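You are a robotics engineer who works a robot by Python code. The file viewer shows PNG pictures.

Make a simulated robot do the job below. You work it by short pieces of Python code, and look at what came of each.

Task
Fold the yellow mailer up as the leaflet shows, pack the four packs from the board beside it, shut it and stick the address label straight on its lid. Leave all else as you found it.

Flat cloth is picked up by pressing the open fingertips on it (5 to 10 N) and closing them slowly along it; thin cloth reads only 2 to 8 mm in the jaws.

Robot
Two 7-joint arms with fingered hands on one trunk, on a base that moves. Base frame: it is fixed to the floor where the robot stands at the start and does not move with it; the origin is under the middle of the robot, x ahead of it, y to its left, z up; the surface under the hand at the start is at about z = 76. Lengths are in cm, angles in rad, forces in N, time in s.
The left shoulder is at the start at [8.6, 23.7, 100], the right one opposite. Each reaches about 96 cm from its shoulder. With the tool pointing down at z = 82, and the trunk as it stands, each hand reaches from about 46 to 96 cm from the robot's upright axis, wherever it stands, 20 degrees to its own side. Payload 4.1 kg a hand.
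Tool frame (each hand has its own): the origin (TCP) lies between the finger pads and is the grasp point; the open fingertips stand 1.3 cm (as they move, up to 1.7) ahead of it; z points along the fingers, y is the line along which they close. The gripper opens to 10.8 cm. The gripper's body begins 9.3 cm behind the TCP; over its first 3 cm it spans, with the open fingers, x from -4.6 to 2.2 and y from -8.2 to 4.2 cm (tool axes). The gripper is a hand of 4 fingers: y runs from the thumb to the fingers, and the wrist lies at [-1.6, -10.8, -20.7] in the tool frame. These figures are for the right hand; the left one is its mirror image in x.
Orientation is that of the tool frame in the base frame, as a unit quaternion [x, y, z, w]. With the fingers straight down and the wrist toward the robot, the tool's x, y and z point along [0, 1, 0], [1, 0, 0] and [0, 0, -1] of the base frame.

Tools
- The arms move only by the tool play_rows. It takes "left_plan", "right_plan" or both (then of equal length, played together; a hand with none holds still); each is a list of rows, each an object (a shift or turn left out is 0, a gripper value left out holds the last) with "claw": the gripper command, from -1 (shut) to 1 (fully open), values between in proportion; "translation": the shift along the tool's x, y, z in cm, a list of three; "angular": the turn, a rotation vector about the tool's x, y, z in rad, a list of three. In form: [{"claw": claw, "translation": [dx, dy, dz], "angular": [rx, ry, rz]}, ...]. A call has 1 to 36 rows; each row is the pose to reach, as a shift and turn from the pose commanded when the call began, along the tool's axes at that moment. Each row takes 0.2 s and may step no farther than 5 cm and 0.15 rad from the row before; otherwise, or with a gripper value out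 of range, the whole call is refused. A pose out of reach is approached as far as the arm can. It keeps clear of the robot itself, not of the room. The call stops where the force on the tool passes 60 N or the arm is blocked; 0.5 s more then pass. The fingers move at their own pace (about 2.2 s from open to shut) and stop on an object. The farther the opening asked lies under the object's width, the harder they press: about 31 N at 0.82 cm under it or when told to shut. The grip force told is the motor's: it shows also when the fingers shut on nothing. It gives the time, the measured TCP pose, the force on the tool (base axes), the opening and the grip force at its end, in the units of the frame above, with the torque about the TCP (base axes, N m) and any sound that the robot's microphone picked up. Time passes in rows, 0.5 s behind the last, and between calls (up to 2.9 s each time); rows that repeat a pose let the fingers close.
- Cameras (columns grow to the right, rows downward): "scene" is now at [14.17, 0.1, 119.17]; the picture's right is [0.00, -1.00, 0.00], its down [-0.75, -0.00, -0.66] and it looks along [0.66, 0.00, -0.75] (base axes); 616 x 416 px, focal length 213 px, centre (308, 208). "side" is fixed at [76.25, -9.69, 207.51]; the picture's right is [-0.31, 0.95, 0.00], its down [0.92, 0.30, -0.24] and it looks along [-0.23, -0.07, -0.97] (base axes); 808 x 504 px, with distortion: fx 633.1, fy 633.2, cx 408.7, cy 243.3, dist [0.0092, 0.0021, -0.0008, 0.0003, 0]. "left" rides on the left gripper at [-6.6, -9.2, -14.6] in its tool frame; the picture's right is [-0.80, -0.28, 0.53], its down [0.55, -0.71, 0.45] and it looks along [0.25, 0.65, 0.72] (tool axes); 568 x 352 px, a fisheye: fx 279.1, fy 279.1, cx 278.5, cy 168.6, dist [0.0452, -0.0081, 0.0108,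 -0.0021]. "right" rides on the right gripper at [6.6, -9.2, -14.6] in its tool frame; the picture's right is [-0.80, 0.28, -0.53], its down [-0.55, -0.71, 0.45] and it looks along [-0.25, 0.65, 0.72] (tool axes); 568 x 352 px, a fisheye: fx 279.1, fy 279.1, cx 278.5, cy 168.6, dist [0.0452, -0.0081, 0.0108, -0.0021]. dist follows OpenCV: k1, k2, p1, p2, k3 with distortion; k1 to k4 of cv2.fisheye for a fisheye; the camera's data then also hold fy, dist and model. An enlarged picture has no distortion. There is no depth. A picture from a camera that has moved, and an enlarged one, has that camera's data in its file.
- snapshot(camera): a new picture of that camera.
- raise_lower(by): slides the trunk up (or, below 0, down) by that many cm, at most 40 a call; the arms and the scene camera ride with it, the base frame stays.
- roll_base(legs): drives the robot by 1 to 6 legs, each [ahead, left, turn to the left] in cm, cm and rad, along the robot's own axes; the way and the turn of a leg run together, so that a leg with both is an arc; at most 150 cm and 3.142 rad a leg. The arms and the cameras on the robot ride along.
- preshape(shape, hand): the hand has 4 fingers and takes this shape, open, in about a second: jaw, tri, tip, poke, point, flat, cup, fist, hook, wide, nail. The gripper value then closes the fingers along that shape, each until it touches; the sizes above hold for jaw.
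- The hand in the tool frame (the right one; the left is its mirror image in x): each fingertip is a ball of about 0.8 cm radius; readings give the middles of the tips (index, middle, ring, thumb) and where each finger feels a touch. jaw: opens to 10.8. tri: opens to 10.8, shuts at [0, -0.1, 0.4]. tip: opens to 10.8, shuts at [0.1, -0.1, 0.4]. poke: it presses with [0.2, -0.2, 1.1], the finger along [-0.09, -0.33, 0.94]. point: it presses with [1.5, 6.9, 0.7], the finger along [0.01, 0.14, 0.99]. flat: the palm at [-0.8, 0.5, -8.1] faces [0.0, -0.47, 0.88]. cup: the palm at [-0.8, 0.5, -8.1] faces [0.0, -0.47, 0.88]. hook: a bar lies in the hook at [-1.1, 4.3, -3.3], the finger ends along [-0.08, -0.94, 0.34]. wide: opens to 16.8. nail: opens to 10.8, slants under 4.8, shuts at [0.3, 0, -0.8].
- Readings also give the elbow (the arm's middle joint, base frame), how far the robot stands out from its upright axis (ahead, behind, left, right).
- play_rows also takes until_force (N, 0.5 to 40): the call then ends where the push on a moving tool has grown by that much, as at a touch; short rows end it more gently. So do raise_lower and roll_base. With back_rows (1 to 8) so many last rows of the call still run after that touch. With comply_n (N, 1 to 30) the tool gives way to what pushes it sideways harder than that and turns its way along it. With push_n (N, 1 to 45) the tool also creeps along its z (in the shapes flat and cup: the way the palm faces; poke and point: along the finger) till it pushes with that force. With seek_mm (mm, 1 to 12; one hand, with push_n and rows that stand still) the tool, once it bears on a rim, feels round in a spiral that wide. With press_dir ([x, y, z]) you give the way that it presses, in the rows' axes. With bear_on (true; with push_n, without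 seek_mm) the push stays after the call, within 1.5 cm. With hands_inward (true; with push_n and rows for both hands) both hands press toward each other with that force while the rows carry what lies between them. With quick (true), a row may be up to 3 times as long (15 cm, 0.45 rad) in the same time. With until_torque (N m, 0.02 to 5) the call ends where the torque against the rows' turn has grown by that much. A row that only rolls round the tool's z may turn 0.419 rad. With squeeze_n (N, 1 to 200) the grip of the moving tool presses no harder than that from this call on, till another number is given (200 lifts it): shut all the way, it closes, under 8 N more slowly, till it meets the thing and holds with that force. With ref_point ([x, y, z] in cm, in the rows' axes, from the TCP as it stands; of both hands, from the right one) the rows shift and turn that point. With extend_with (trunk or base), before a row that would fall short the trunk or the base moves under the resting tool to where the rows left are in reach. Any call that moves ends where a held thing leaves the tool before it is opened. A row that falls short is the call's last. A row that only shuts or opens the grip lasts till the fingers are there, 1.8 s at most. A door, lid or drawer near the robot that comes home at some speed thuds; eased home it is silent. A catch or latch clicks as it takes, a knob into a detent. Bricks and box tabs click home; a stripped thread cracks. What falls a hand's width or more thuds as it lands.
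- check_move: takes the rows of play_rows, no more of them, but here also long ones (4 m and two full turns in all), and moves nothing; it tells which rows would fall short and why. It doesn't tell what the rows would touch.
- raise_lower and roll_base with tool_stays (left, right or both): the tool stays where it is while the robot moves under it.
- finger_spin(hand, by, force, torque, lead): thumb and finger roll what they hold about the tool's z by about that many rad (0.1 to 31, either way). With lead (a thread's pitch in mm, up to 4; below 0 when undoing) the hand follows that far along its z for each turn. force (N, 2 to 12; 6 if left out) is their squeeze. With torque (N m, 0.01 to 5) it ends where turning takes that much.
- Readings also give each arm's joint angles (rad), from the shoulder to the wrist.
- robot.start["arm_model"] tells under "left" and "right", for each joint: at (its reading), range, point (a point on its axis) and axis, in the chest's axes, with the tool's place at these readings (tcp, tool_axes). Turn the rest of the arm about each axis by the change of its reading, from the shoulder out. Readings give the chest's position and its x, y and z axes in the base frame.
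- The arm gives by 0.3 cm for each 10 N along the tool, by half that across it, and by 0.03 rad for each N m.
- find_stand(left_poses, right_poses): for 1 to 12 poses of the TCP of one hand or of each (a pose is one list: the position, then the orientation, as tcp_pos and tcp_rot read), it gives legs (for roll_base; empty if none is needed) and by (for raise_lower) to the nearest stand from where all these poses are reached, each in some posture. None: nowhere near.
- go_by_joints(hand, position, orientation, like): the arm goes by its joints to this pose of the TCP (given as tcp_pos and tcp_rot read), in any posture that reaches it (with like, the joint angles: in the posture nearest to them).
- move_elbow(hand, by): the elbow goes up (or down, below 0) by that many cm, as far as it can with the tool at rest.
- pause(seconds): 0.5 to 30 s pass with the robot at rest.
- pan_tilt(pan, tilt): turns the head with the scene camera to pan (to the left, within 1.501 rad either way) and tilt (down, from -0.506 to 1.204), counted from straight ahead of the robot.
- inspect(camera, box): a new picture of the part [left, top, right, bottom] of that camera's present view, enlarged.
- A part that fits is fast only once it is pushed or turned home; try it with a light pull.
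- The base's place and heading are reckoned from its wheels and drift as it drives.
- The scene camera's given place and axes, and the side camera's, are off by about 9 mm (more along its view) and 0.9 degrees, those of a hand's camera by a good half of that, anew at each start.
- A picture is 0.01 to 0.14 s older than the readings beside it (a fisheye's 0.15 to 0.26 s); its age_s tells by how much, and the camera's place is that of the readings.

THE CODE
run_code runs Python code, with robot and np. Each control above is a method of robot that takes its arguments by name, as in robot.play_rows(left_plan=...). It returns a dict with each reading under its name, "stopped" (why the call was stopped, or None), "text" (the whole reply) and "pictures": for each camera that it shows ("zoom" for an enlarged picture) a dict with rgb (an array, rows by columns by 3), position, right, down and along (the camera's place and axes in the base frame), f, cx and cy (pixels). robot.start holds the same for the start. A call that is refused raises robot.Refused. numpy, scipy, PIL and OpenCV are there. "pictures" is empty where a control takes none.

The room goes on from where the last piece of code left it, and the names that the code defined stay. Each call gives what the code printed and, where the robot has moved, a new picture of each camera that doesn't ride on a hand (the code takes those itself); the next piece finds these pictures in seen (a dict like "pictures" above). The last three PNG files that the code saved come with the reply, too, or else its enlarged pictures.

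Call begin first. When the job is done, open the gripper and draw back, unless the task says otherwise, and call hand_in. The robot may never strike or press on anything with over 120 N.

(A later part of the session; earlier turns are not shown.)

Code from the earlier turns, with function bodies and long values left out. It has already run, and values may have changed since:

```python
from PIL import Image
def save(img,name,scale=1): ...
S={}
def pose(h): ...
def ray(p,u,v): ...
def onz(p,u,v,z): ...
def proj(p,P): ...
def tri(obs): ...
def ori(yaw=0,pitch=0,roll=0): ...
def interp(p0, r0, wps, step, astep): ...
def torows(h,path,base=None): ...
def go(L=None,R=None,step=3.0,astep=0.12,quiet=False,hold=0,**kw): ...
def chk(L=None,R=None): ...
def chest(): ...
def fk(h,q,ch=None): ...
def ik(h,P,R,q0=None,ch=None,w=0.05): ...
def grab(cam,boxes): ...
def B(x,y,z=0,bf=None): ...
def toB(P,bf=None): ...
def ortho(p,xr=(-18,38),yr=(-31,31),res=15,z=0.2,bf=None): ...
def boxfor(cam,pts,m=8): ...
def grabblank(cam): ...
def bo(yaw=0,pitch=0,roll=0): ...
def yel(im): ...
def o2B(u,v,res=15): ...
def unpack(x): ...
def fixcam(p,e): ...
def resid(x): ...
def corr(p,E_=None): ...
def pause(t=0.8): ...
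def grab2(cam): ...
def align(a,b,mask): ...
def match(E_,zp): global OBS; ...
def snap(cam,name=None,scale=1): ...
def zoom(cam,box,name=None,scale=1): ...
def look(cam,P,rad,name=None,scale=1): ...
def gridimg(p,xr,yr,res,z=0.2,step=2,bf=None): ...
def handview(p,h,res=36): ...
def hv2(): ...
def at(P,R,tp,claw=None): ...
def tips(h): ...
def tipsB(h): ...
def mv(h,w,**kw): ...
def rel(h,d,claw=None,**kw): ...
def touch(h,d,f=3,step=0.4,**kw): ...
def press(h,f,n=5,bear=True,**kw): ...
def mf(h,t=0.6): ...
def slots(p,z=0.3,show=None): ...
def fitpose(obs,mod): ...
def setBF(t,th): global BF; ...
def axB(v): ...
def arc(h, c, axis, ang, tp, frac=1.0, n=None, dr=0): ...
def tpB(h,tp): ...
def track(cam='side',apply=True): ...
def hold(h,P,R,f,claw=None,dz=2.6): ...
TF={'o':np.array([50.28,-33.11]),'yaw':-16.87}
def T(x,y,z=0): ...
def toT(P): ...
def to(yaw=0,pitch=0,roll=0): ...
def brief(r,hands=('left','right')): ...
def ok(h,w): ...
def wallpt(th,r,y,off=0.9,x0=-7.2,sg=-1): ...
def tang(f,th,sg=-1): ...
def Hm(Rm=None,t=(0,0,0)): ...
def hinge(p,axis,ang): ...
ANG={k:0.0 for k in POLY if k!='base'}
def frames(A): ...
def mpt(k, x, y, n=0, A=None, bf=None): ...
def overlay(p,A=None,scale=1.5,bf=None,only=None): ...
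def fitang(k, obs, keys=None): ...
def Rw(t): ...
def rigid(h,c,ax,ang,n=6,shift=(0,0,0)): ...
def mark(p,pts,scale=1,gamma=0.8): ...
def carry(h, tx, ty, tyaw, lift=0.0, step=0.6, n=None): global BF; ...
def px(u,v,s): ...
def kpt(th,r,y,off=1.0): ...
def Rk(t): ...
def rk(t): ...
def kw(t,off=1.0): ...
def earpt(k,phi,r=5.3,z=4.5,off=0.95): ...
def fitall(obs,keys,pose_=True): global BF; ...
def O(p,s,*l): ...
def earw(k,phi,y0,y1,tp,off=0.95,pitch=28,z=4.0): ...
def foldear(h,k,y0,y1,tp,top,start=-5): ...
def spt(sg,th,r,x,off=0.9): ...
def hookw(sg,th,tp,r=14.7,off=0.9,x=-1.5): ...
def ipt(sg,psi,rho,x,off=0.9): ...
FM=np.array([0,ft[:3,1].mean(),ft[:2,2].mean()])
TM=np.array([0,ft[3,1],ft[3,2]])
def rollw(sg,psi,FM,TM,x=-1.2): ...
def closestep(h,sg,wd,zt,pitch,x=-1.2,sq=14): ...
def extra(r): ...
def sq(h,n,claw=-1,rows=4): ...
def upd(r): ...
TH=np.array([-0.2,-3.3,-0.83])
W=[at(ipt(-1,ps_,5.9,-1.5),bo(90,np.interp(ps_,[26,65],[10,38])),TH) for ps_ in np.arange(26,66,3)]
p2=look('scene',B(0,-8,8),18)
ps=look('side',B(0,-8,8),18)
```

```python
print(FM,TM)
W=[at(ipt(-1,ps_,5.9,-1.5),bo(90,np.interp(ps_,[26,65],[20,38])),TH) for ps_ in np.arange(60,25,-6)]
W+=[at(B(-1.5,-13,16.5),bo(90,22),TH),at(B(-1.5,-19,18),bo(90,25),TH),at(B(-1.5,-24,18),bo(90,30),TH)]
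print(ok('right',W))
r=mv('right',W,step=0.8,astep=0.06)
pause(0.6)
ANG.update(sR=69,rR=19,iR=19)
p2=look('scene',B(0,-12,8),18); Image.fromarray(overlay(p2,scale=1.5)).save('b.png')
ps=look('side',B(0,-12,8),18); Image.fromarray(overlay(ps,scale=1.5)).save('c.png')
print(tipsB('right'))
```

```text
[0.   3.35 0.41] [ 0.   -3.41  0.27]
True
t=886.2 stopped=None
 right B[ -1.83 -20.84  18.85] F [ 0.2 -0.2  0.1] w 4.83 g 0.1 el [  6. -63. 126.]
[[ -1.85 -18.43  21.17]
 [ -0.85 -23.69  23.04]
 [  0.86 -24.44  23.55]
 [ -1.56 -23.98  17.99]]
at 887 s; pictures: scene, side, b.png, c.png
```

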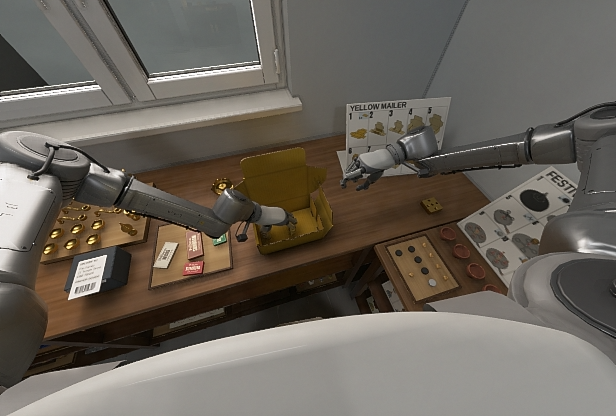

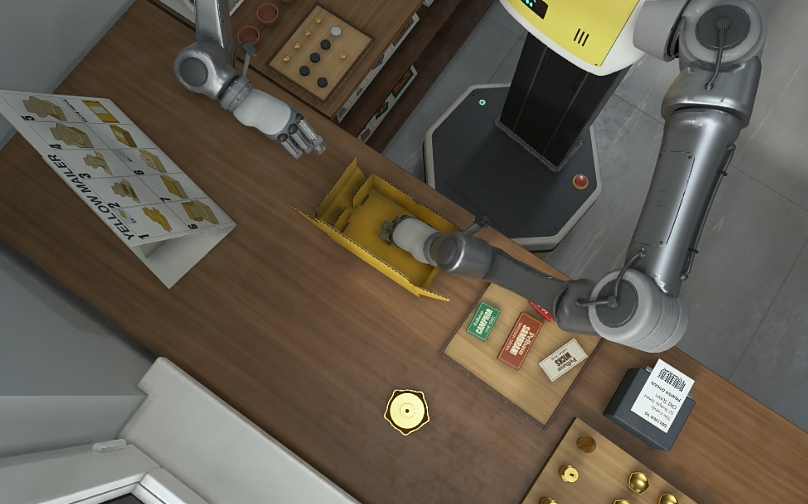

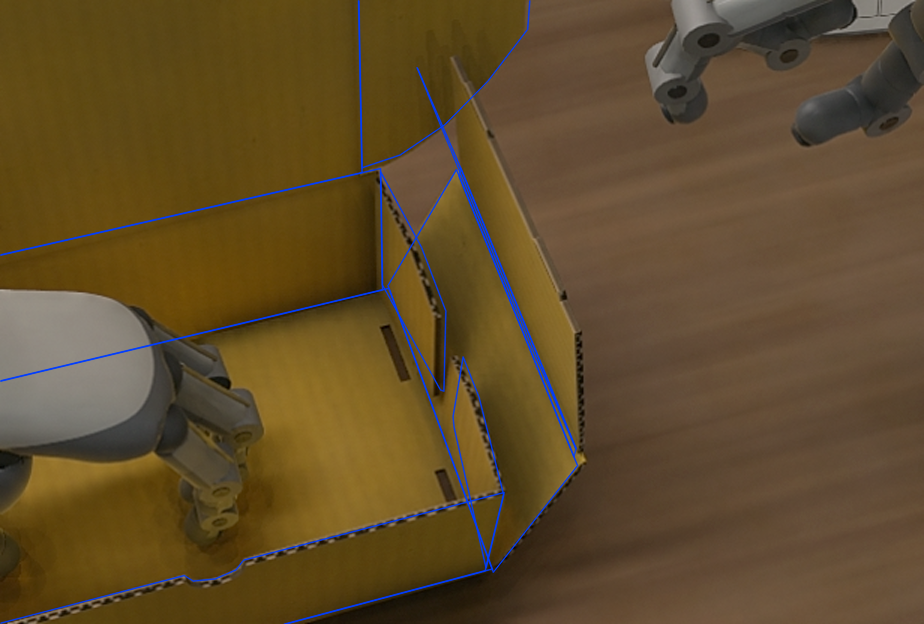

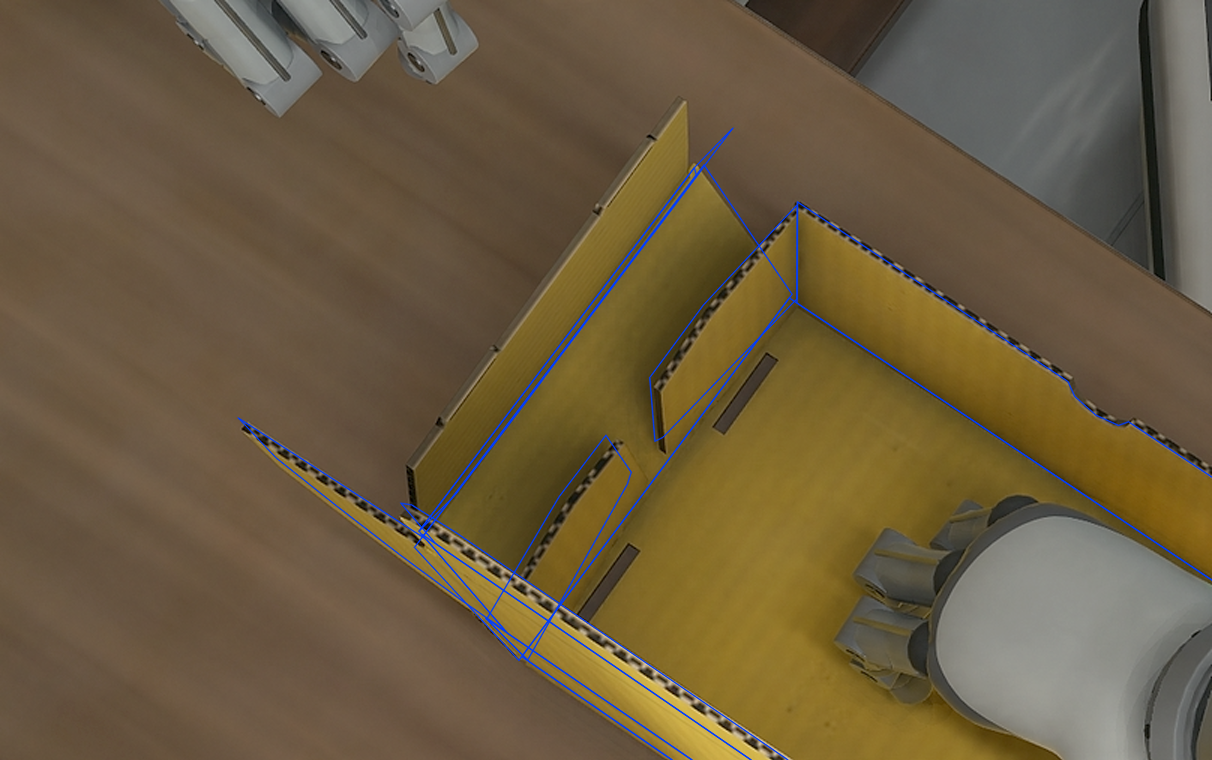

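```python
r=upd(robot.preshape(shape='jaw',hand='right'))
w0=rollw(-1,25,FM,TM)
dY=B(0,1,0)-B(0,0,0)
W=[(w0[0]-dY*8.5+[0,0,2],w0[1],-0.065),(w0[0]-dY*6.5,w0[1],-0.065)]
print(ok('right',W+[w0]+[rollw(-1,p_,FM,TM) for p_ in(45,65,90,110,135)]))
mv('right',W,step=0.8,astep=0.05,squeeze_n=14)
print(tipsB('right'))
mv('right',[w0],step=0.5)
print(mf('right'),S['right_touch'])
mv('right',[rollw(-1,p_,FM,TM) for p_ in np.arange(30,91,5)],step=0.4,astep=0.04)
print(mf('right'),mf('left'),S['right_touch'],toB(pose('left')[0]),tipsB('right'))
ANG.update(sR=90,rR=45,iR=45)
p2=look('scene',B(0,-8,8),18); Image.fromarray(overlay(p2,scale=1.5)).save('b.png')
ps=look('side',B(0,-8,8),18); Image.fromarray(overlay(ps,scale=1.5)).save('c.png')
pl=look('left',B(0,-11,8),12,'a.png',1.2)
```

```text
True
t=890.5 stopped=None
 right B[ -1.24 -19.18  10.74] F [-0.2  0.2  0.1] w 5.05 g 0.0 el [  9. -60. 115.]
[[ -1.98 -16.75  13.02]
 [ -0.18 -16.73  13.  ]
 [  1.46 -16.86  13.32]
 [ -0.89 -21.1    8.17]]
t=893.5 stopped=None
 right B[ -1.11 -12.71  10.78] F [-0.2 -1.2 -0.3] w 5.05 g 0.0 el [ 11. -59. 114.] touch [[1.39, 3.38, 1.34], None, None, None]
[-0.16 -0.73  0.48] [[1.32, 3.39, 1.29], None, None, None]
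t=899.0 stopped=None
 right B[-1.19 -9.65  7.7 ] F [ 0.6 -0.7  3. ] w 5.07 g 0.1 el [ 13. -59. 115.] touch [None, [-0.68, 3.21, 1.26], None, None]
[-0.44 -0.75  1.69] [-0.7  -0.23 13.85] [None, [-0.77, 3.15, 1.3], None, [-0.33, -2.76, 0.87]] [-1.66  3.73  1.65] [[ -2.11  -6.68   9.33]
 [ -0.17  -6.65   9.45]
 [  1.47  -6.87   9.84]
 [ -0.84 -11.97   5.53]]
at 900 s; pictures: scene, side, b.png, c.png, a.png
```

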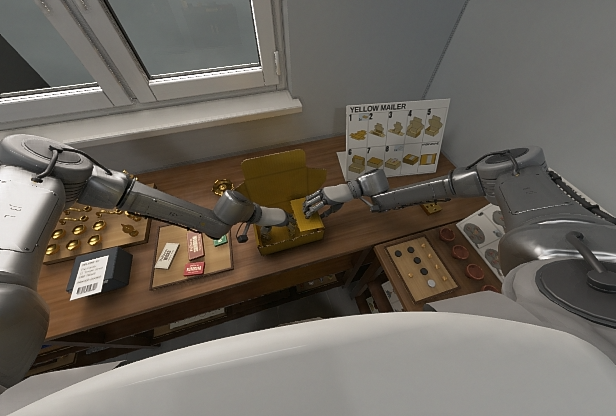

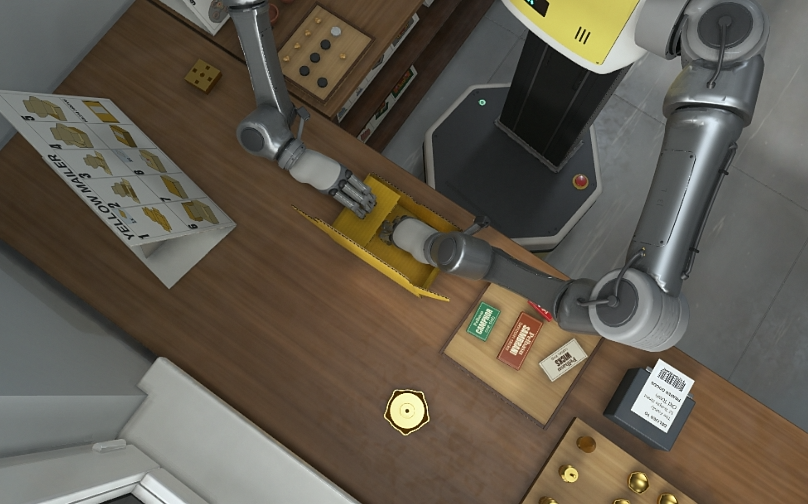

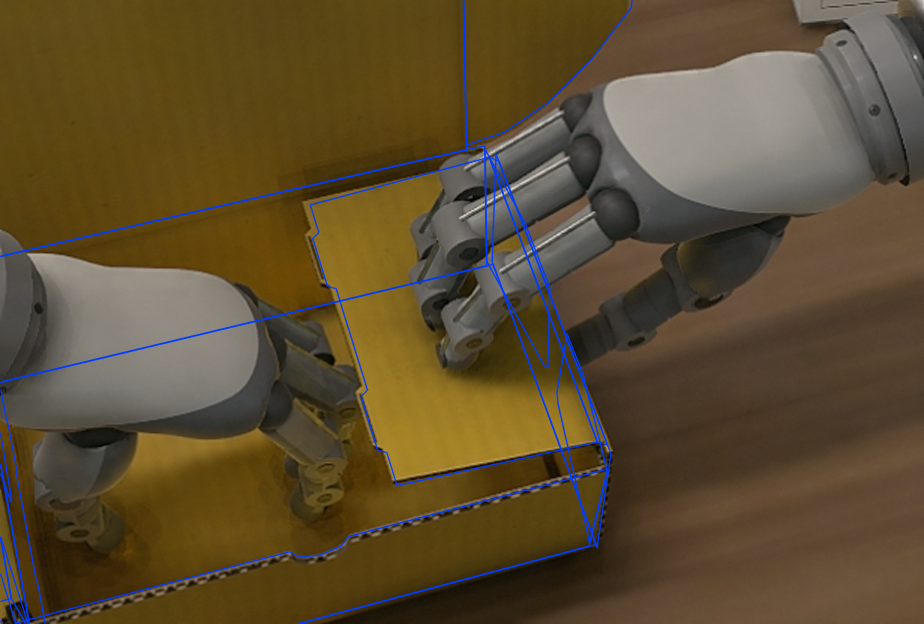

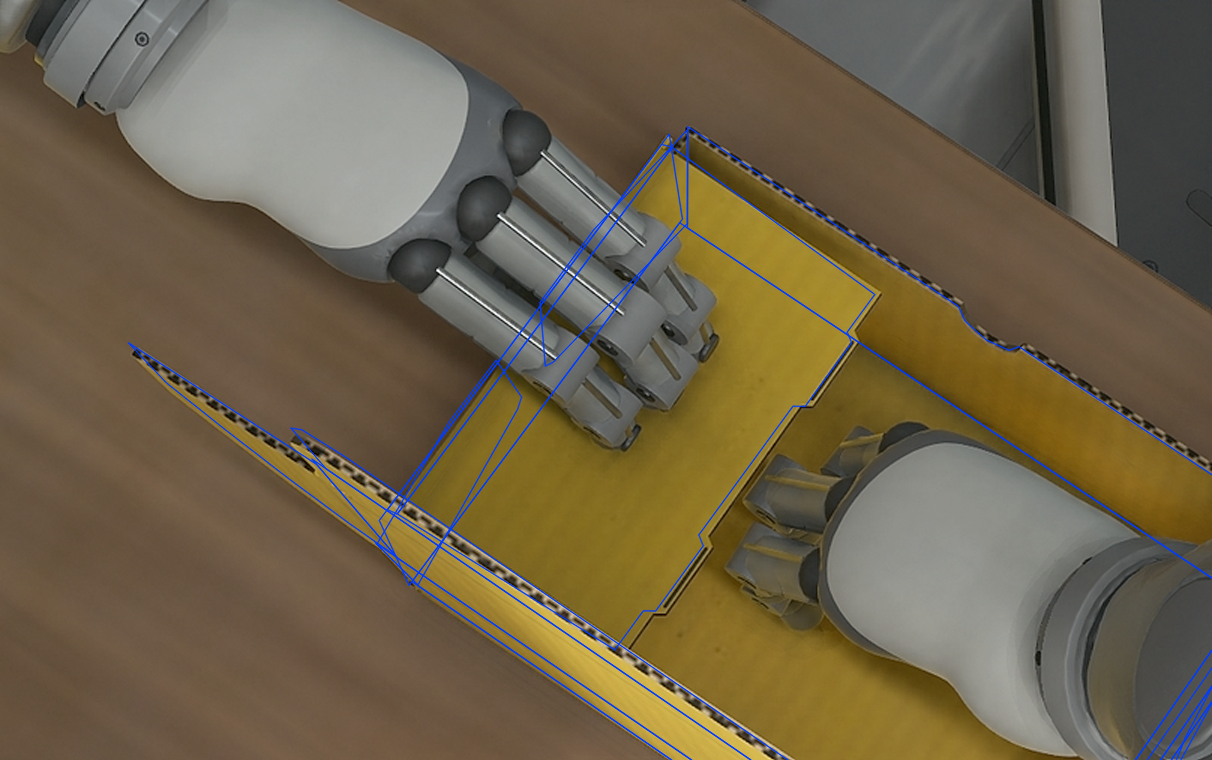

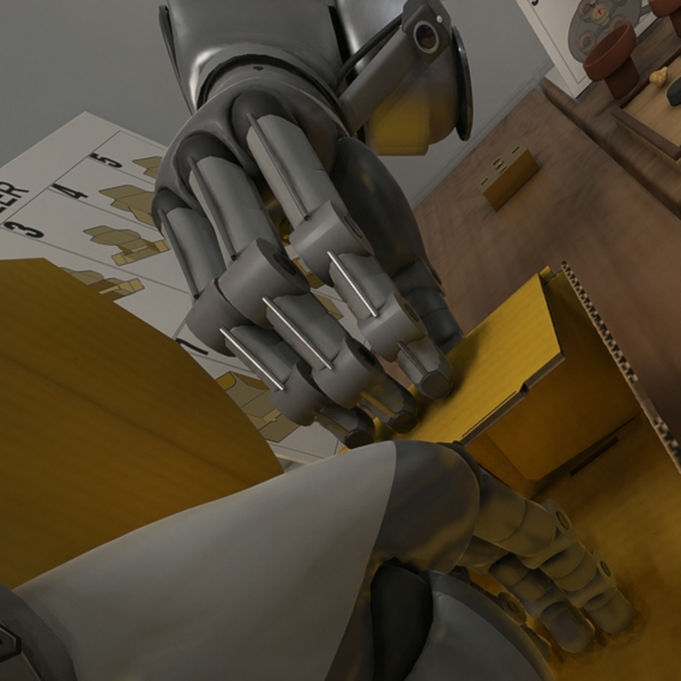

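```python
mv('right',[rollw(-1,p_,FM,TM) for p_ in np.arange(95,136,5)],step=0.3,astep=0.04)
print(mf('right'),mf('left'),S['right_touch'],toB(pose('left')[0]),tipsB('right'))
ANG.update(sR=90,rR=67,iR=68)
p2=look('scene',B(0,-8,6),18); Image.fromarray(overlay(p2,scale=1.5)).save('b.png')
pl=look('left',B(0,-11,5),10,'a.png',1.2)
```

```text
t=904.6 stopped=None
 right B[-1.31 -9.12  3.88] F [-0.5  0.3  2.4] w 5.14 g 0.1 el [ 15. -58. 117.] touch [[0.85, 2.74, 0.73], [-0.88, 2.76, 0.72], None, None]
[-0.08  0.2   2.42] [-1.08 -0.49 14.09] [[0.89, 2.69, 0.71], [-0.95, 2.73, 0.61], None, None] [-1.66  3.75  1.65] [[ -2.27  -5.84   4.69]
 [ -0.28  -5.91   4.65]
 [  1.37  -5.9    5.14]
 [ -0.97 -11.97   2.36]]
at 906 s; pictures: scene, side, b.png, a.png
```

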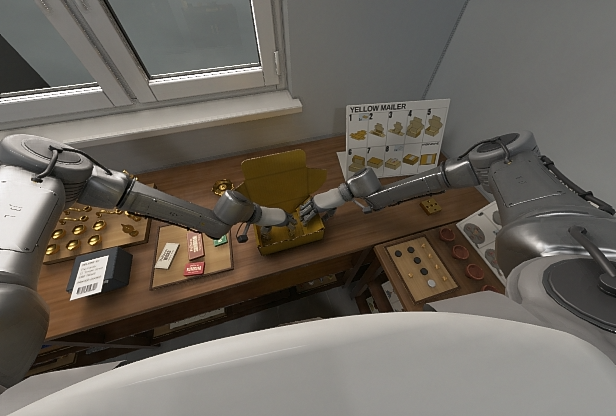

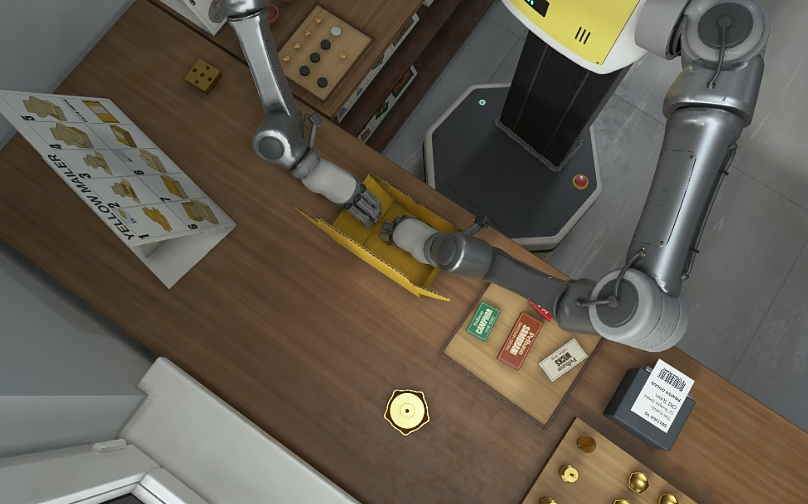

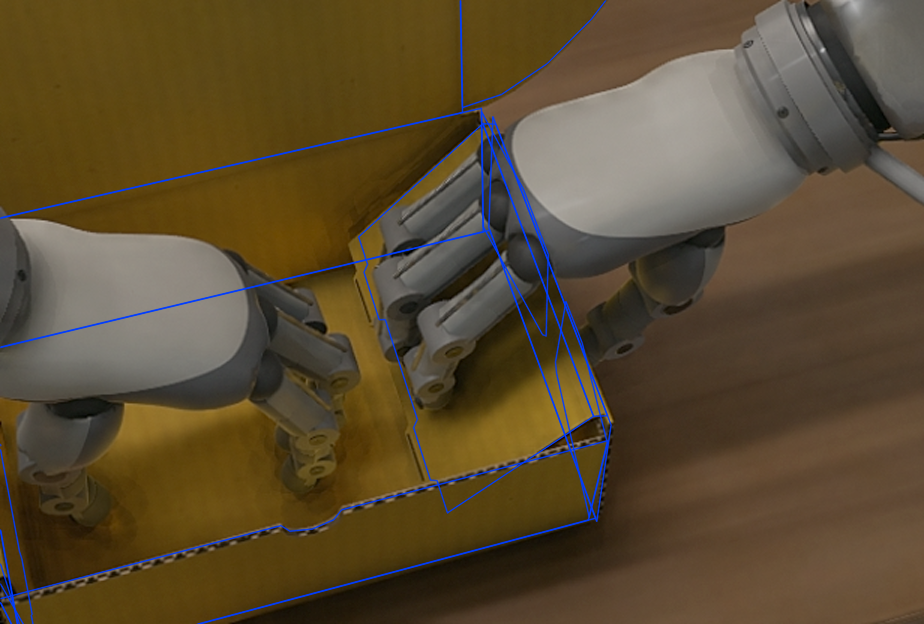

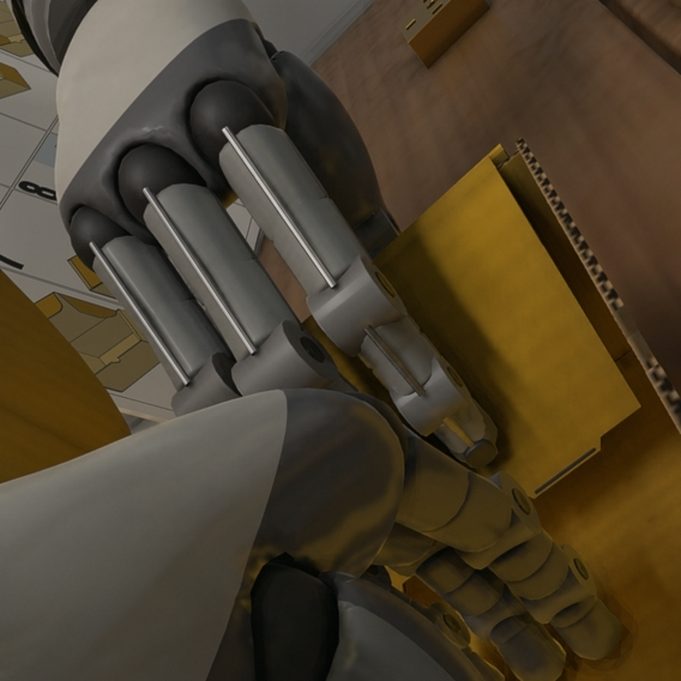

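```python
for wd,zt,pt in[(4.4,2.4,17),(3.7,2.5,12),(3.0,2.6,8),(2.4,2.7,4),(1.9,2.7,1)]:
    r=closestep('right',-1,wd,zt,pt,sq=24)
pause(0.3)
pl=look('left',B(-2,-10.7,2),7,'a.png',1.2)
p2=look('scene',B(0,-8,5),14,'b.png',1.2)
print(toB(pose('left')[0]))
```

```text
4.4 [-0.38 -0.24  0.78] [ -1.81  -6.63   3.74  -0.73 -11.86   2.34] w 4.01 g 0.6 [True, True, False, True] []
3.7 [-0.25  0.97  1.15] [ -2.27  -7.33   3.5   -1.29 -11.9    2.68] w 2.97 g 0.3 [True, True, False, False] []
3.0 [-0.34  1.78  0.81] [ -2.13  -7.58   3.11  -1.09 -12.27   2.61] w 3.22 g 0.2 [True, True, False, False] []
2.4 [1.36 4.91 0.75] [ -1.96  -8.14   2.93  -1.17 -11.75   3.  ] w 2.54 g 5.2 [True, True, True, True] []
1.9 [0.82 8.7  6.77] [ -1.96  -8.38   2.91  -1.02 -11.84   3.09] w 2.26 g 14.1 [True, True, True, True] []
Traceback (most recent call last):
  File "code124", line 3, in <module>
    pause(0.3)
    ~~~~~^^^^^
  File "code18", line 2, in pause
    def pause(t=0.8): return upd(robot.pause(seconds=t))
                                 ~~~~~~~~~~~^^^^^^^^^^^
Refused: 0.3 is not a number from 0.5 to 30
at 914 s; pictures: scene, side
```

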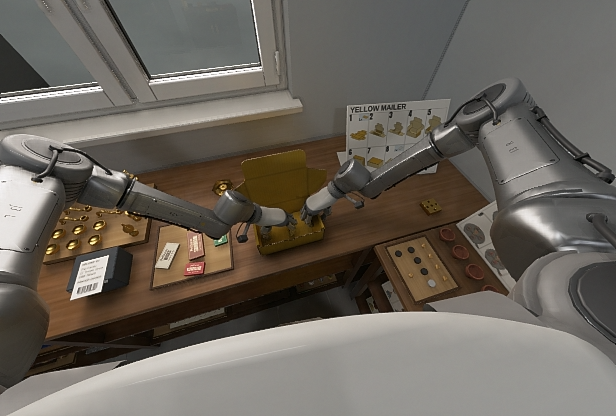

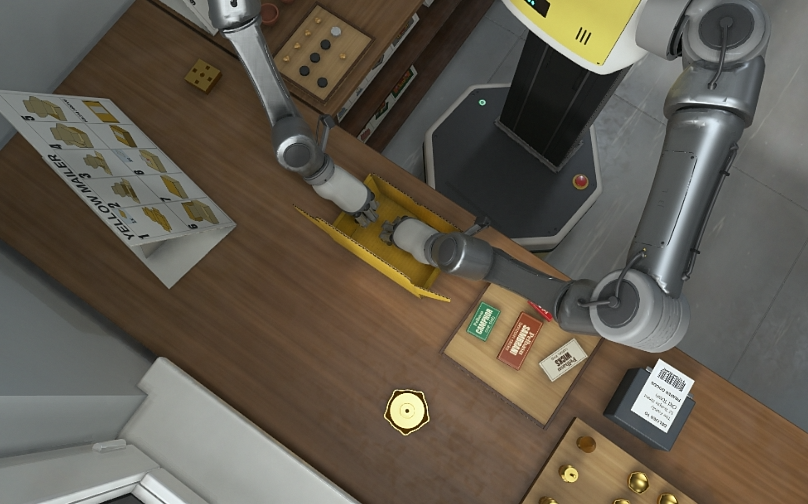

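```python
rel('right',(0,0,0.3),step=0.15,quiet=True)
print(mf('right'),S['right_width'],toB(pose('right')[0]))
pl=look('left',B(-2,-10.7,2),7,'c.png',1.2)
P,R=pose('right'); pb=toB(P)
r=mv('right',[(B(pb[0],-10.6,pb[2]),bo(90,0),-1)],step=0.1,hold=3,squeeze_n=24)
print(mf('right'),S['right_width'],tipsB('right'))
pl=look('left',B(-2,-10.7,2),7,'a.png',1.2)
print(toB(pose('left')[0]))
```

```text
[0.19 4.44 1.64] 2.33 [ -1.24 -10.44   3.31]
t=917.4 stopped=None
 right B[ -1.17 -10.73   3.23] F [ 1.   3.2 -0.3] w 1.81 g 23.9 el [ 22. -56. 125.] touch [[0.79, 1.01, 0.38], [-1.05, 0.93, 0.46], [-2.66, 1.04, 0.1], [0.13, -0.76, 0.2]]
  >> ['heard: click, click']
[ 0.45 -1.2   0.08] 1.27 [[ -1.95  -9.89   2.8 ]
 [ -0.14  -9.76   2.87]
 [  1.48  -9.77   3.29]
 [ -1.21 -11.86   3.06]]
[-1.6   3.8   1.43]
at 918 s; pictures: scene, side, c.png, a.png
```

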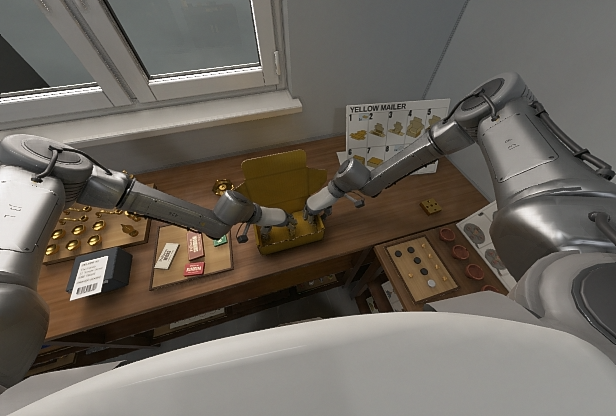

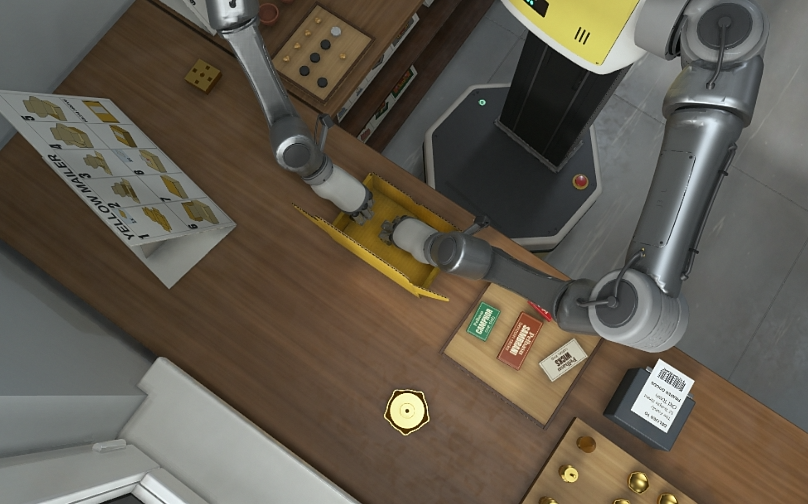

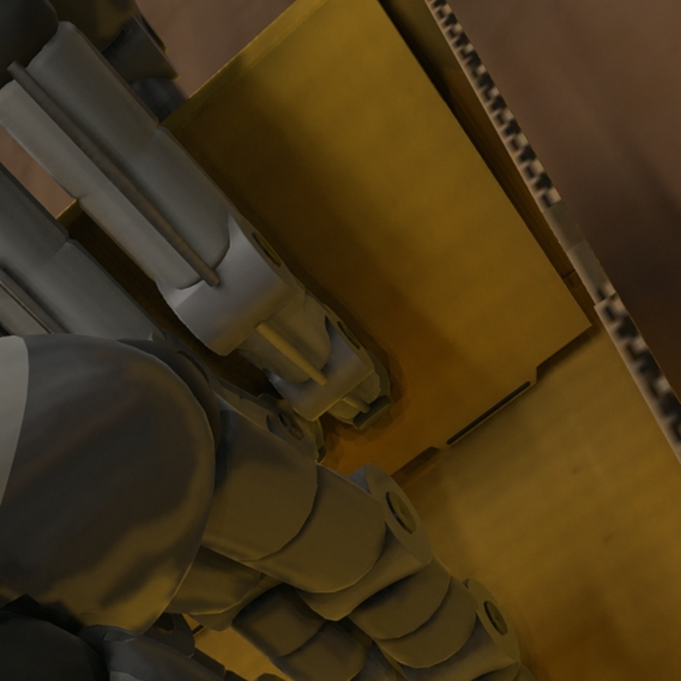

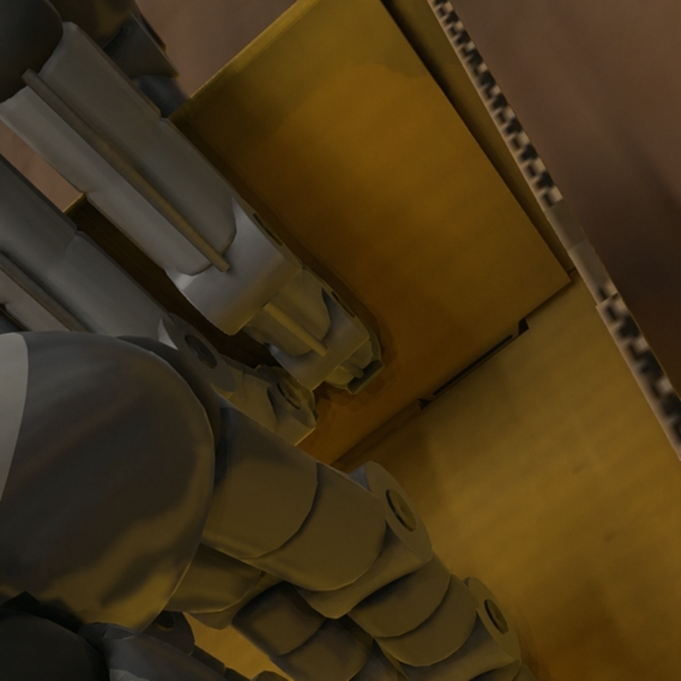

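```python
r=upd(robot.play_rows(right_plan=[{'claw':3.0/5.4-1}]*5)); print(S['right_width'],S['right_touch'],mf('right'))
rel('right',(0,0,9),step=1.0)
rel('right',(-2,-8,4),step=1.5)
pause(0.6)
pl=look('left',B(-2,-10.7,3),8,'a.png',1.2)
p2=look('scene',B(0,-6,4),14,'b.png',1.4)
```

```text
>> ['heard: click, click']
3.15 None [-0.03  0.58  0.01]
t=923.2 stopped=None
 right B[ -1.19 -10.67  12.22] F [-0.2 -0.2 -0.1] w 3.15 g 0.1 el [ 22. -56. 133.]
t=925.4 stopped=None
 right B[ -3.09 -18.85  16.12] F [ 0.3  0.1 -0.3] w 3.15 g 0.2 el [ 15. -59. 136.]
at 926 s; pictures: scene, side, a.png, b.png
```

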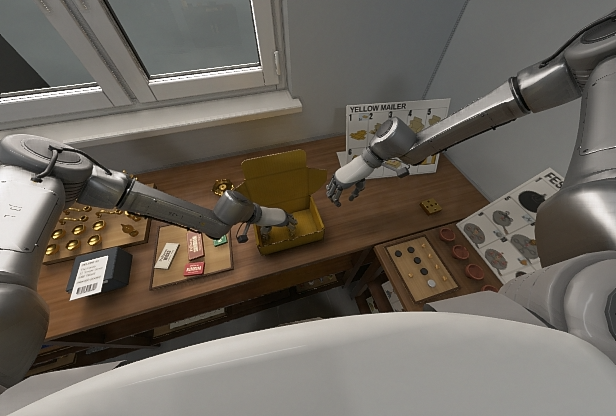

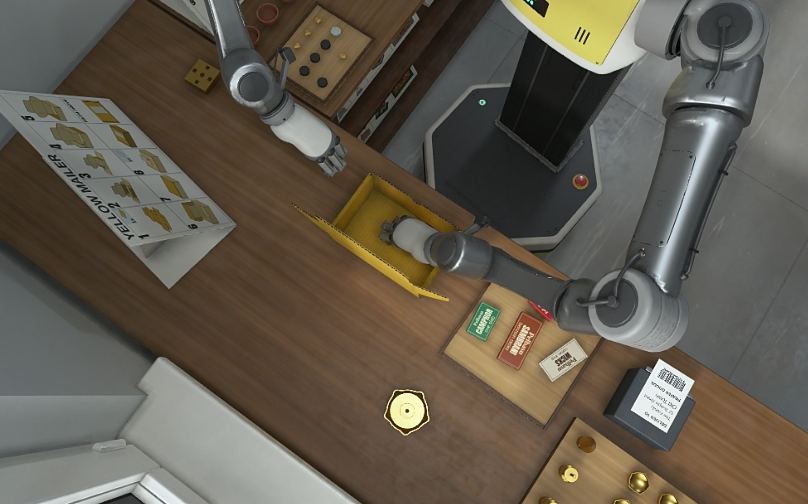

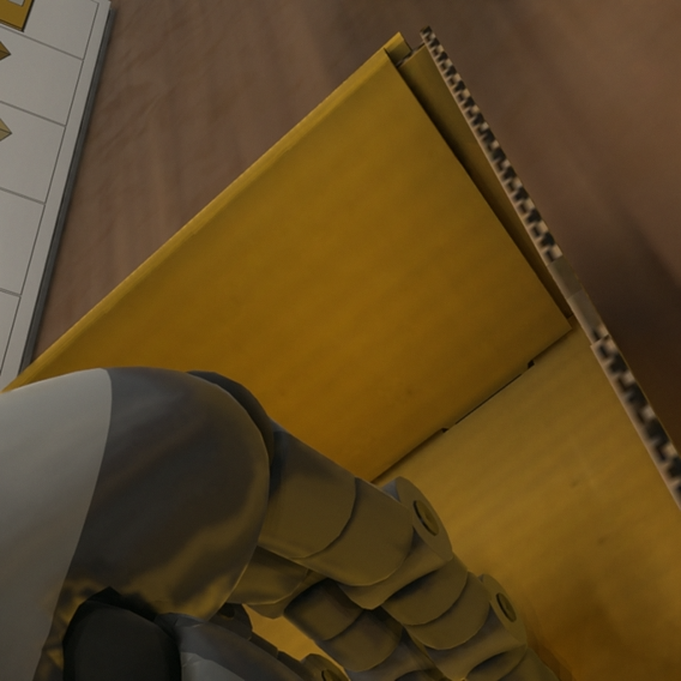

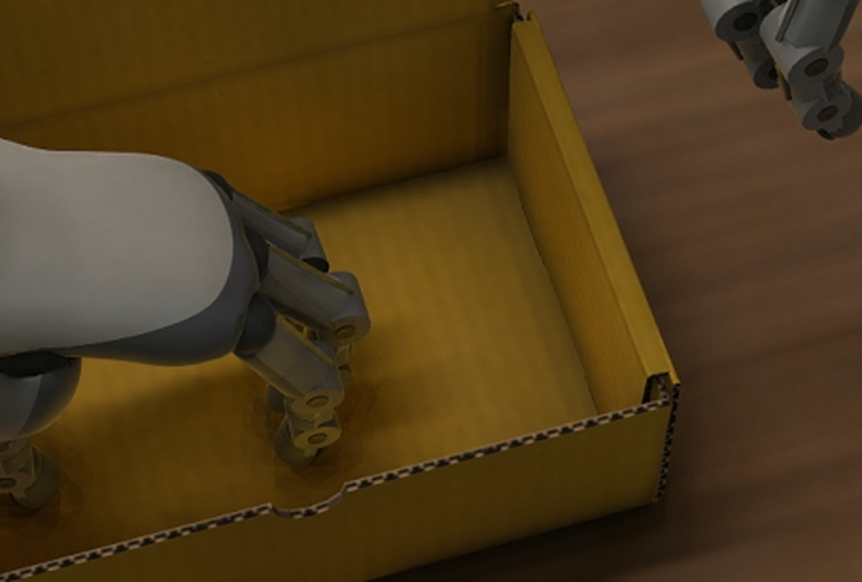

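```python
rel('left',(0,0,1.2),step=0.4,quiet=True)
rel('left',(0,0,12),step=1.2)
pause(0.6)
pl=look('left',B(0,-10.7,3),8,'a.png',1.2)
pr=look('right',B(0,10.7,3),8,'b.png',1.2)
rel('left',(-8,6,4),step=1.5)
pause(0.6)
ANG.update(sR=90,rR=90,iR=90)
ps=look('side',B(0,0,6),20); Image.fromarray(overlay(ps,scale=1.5)).save('c.png')
```

```text
>> ['stopped in row 3 (left hand): the held thing left the tool; the commanded pose is now the measured one']
t=927.2 stopped=stopped in row 3 (left hand): the held thing left the tool; the commanded pose is now the measured one
 left B[-1.56  4.15  1.93] F [-0.2  0.  -0.6] w 7.20 g 0.0 el [ 55.  18. 121.]
t=929.7 stopped=None
 left B[-1.74  3.96 13.86] F [ 0.5 -0.3  1.5] w 7.20 g 0.0 el [ 56.  19. 133.]
t=932.3 stopped=None
 left B[-9.71  9.8  17.99] F [-0.6  0.8  0.1] w 7.20 g 0.0 el [ 55.  26. 136.]
at 933 s; pictures: scene, side, a.png, b.png, c.png
```

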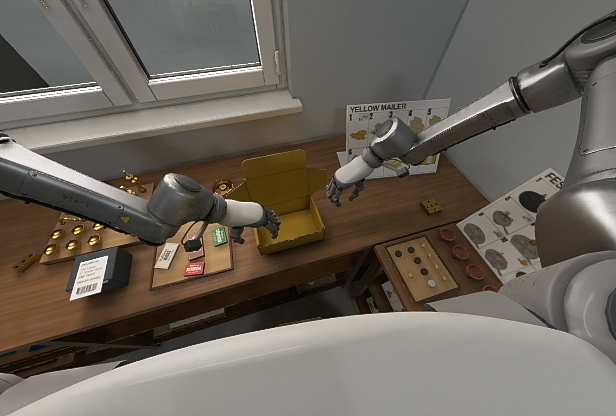

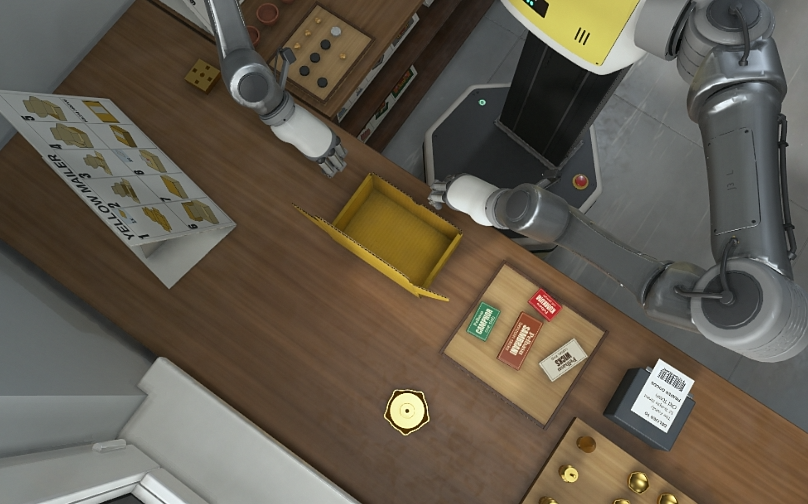

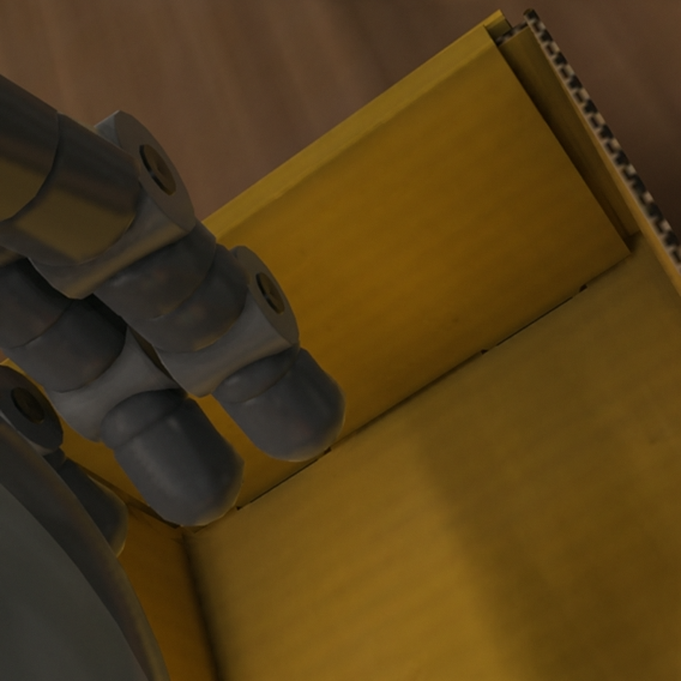

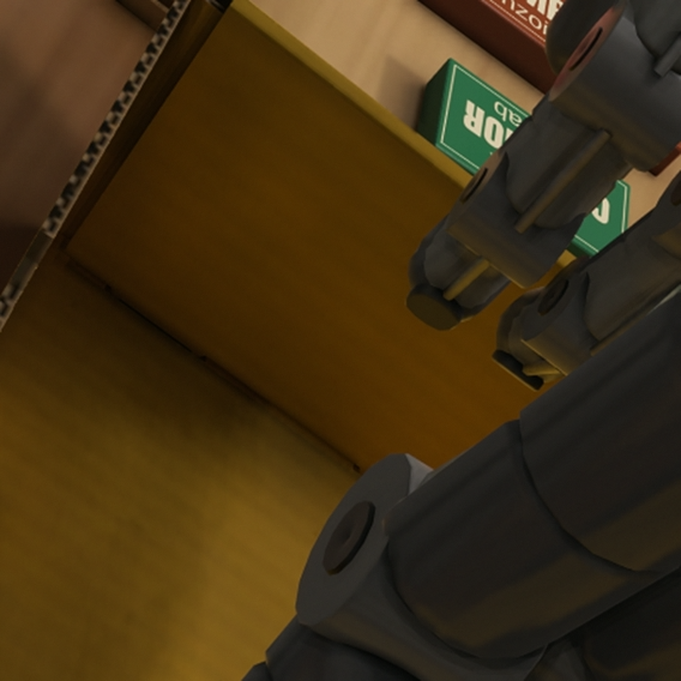

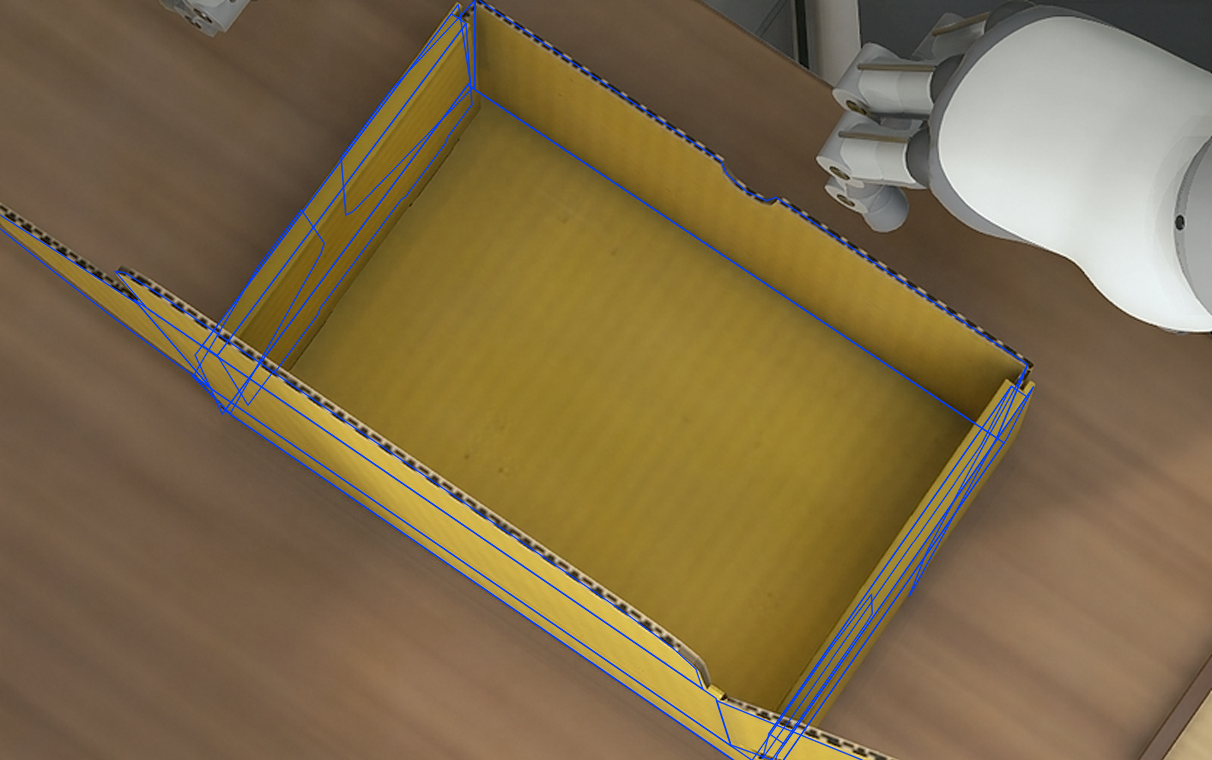

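```python
ps=look('side',T(-5,44,2),19,'c.png',1.5)
p2=look('scene',T(-5,44,2),17,'b.png',1.5)
Image.fromarray(gridimg(ps,(-19,10),(29,60),30,z=3.0,step=2,bf=TF)).save('a.png')
```

```text
at 933 s; pictures: c.png, b.png, a.png
```

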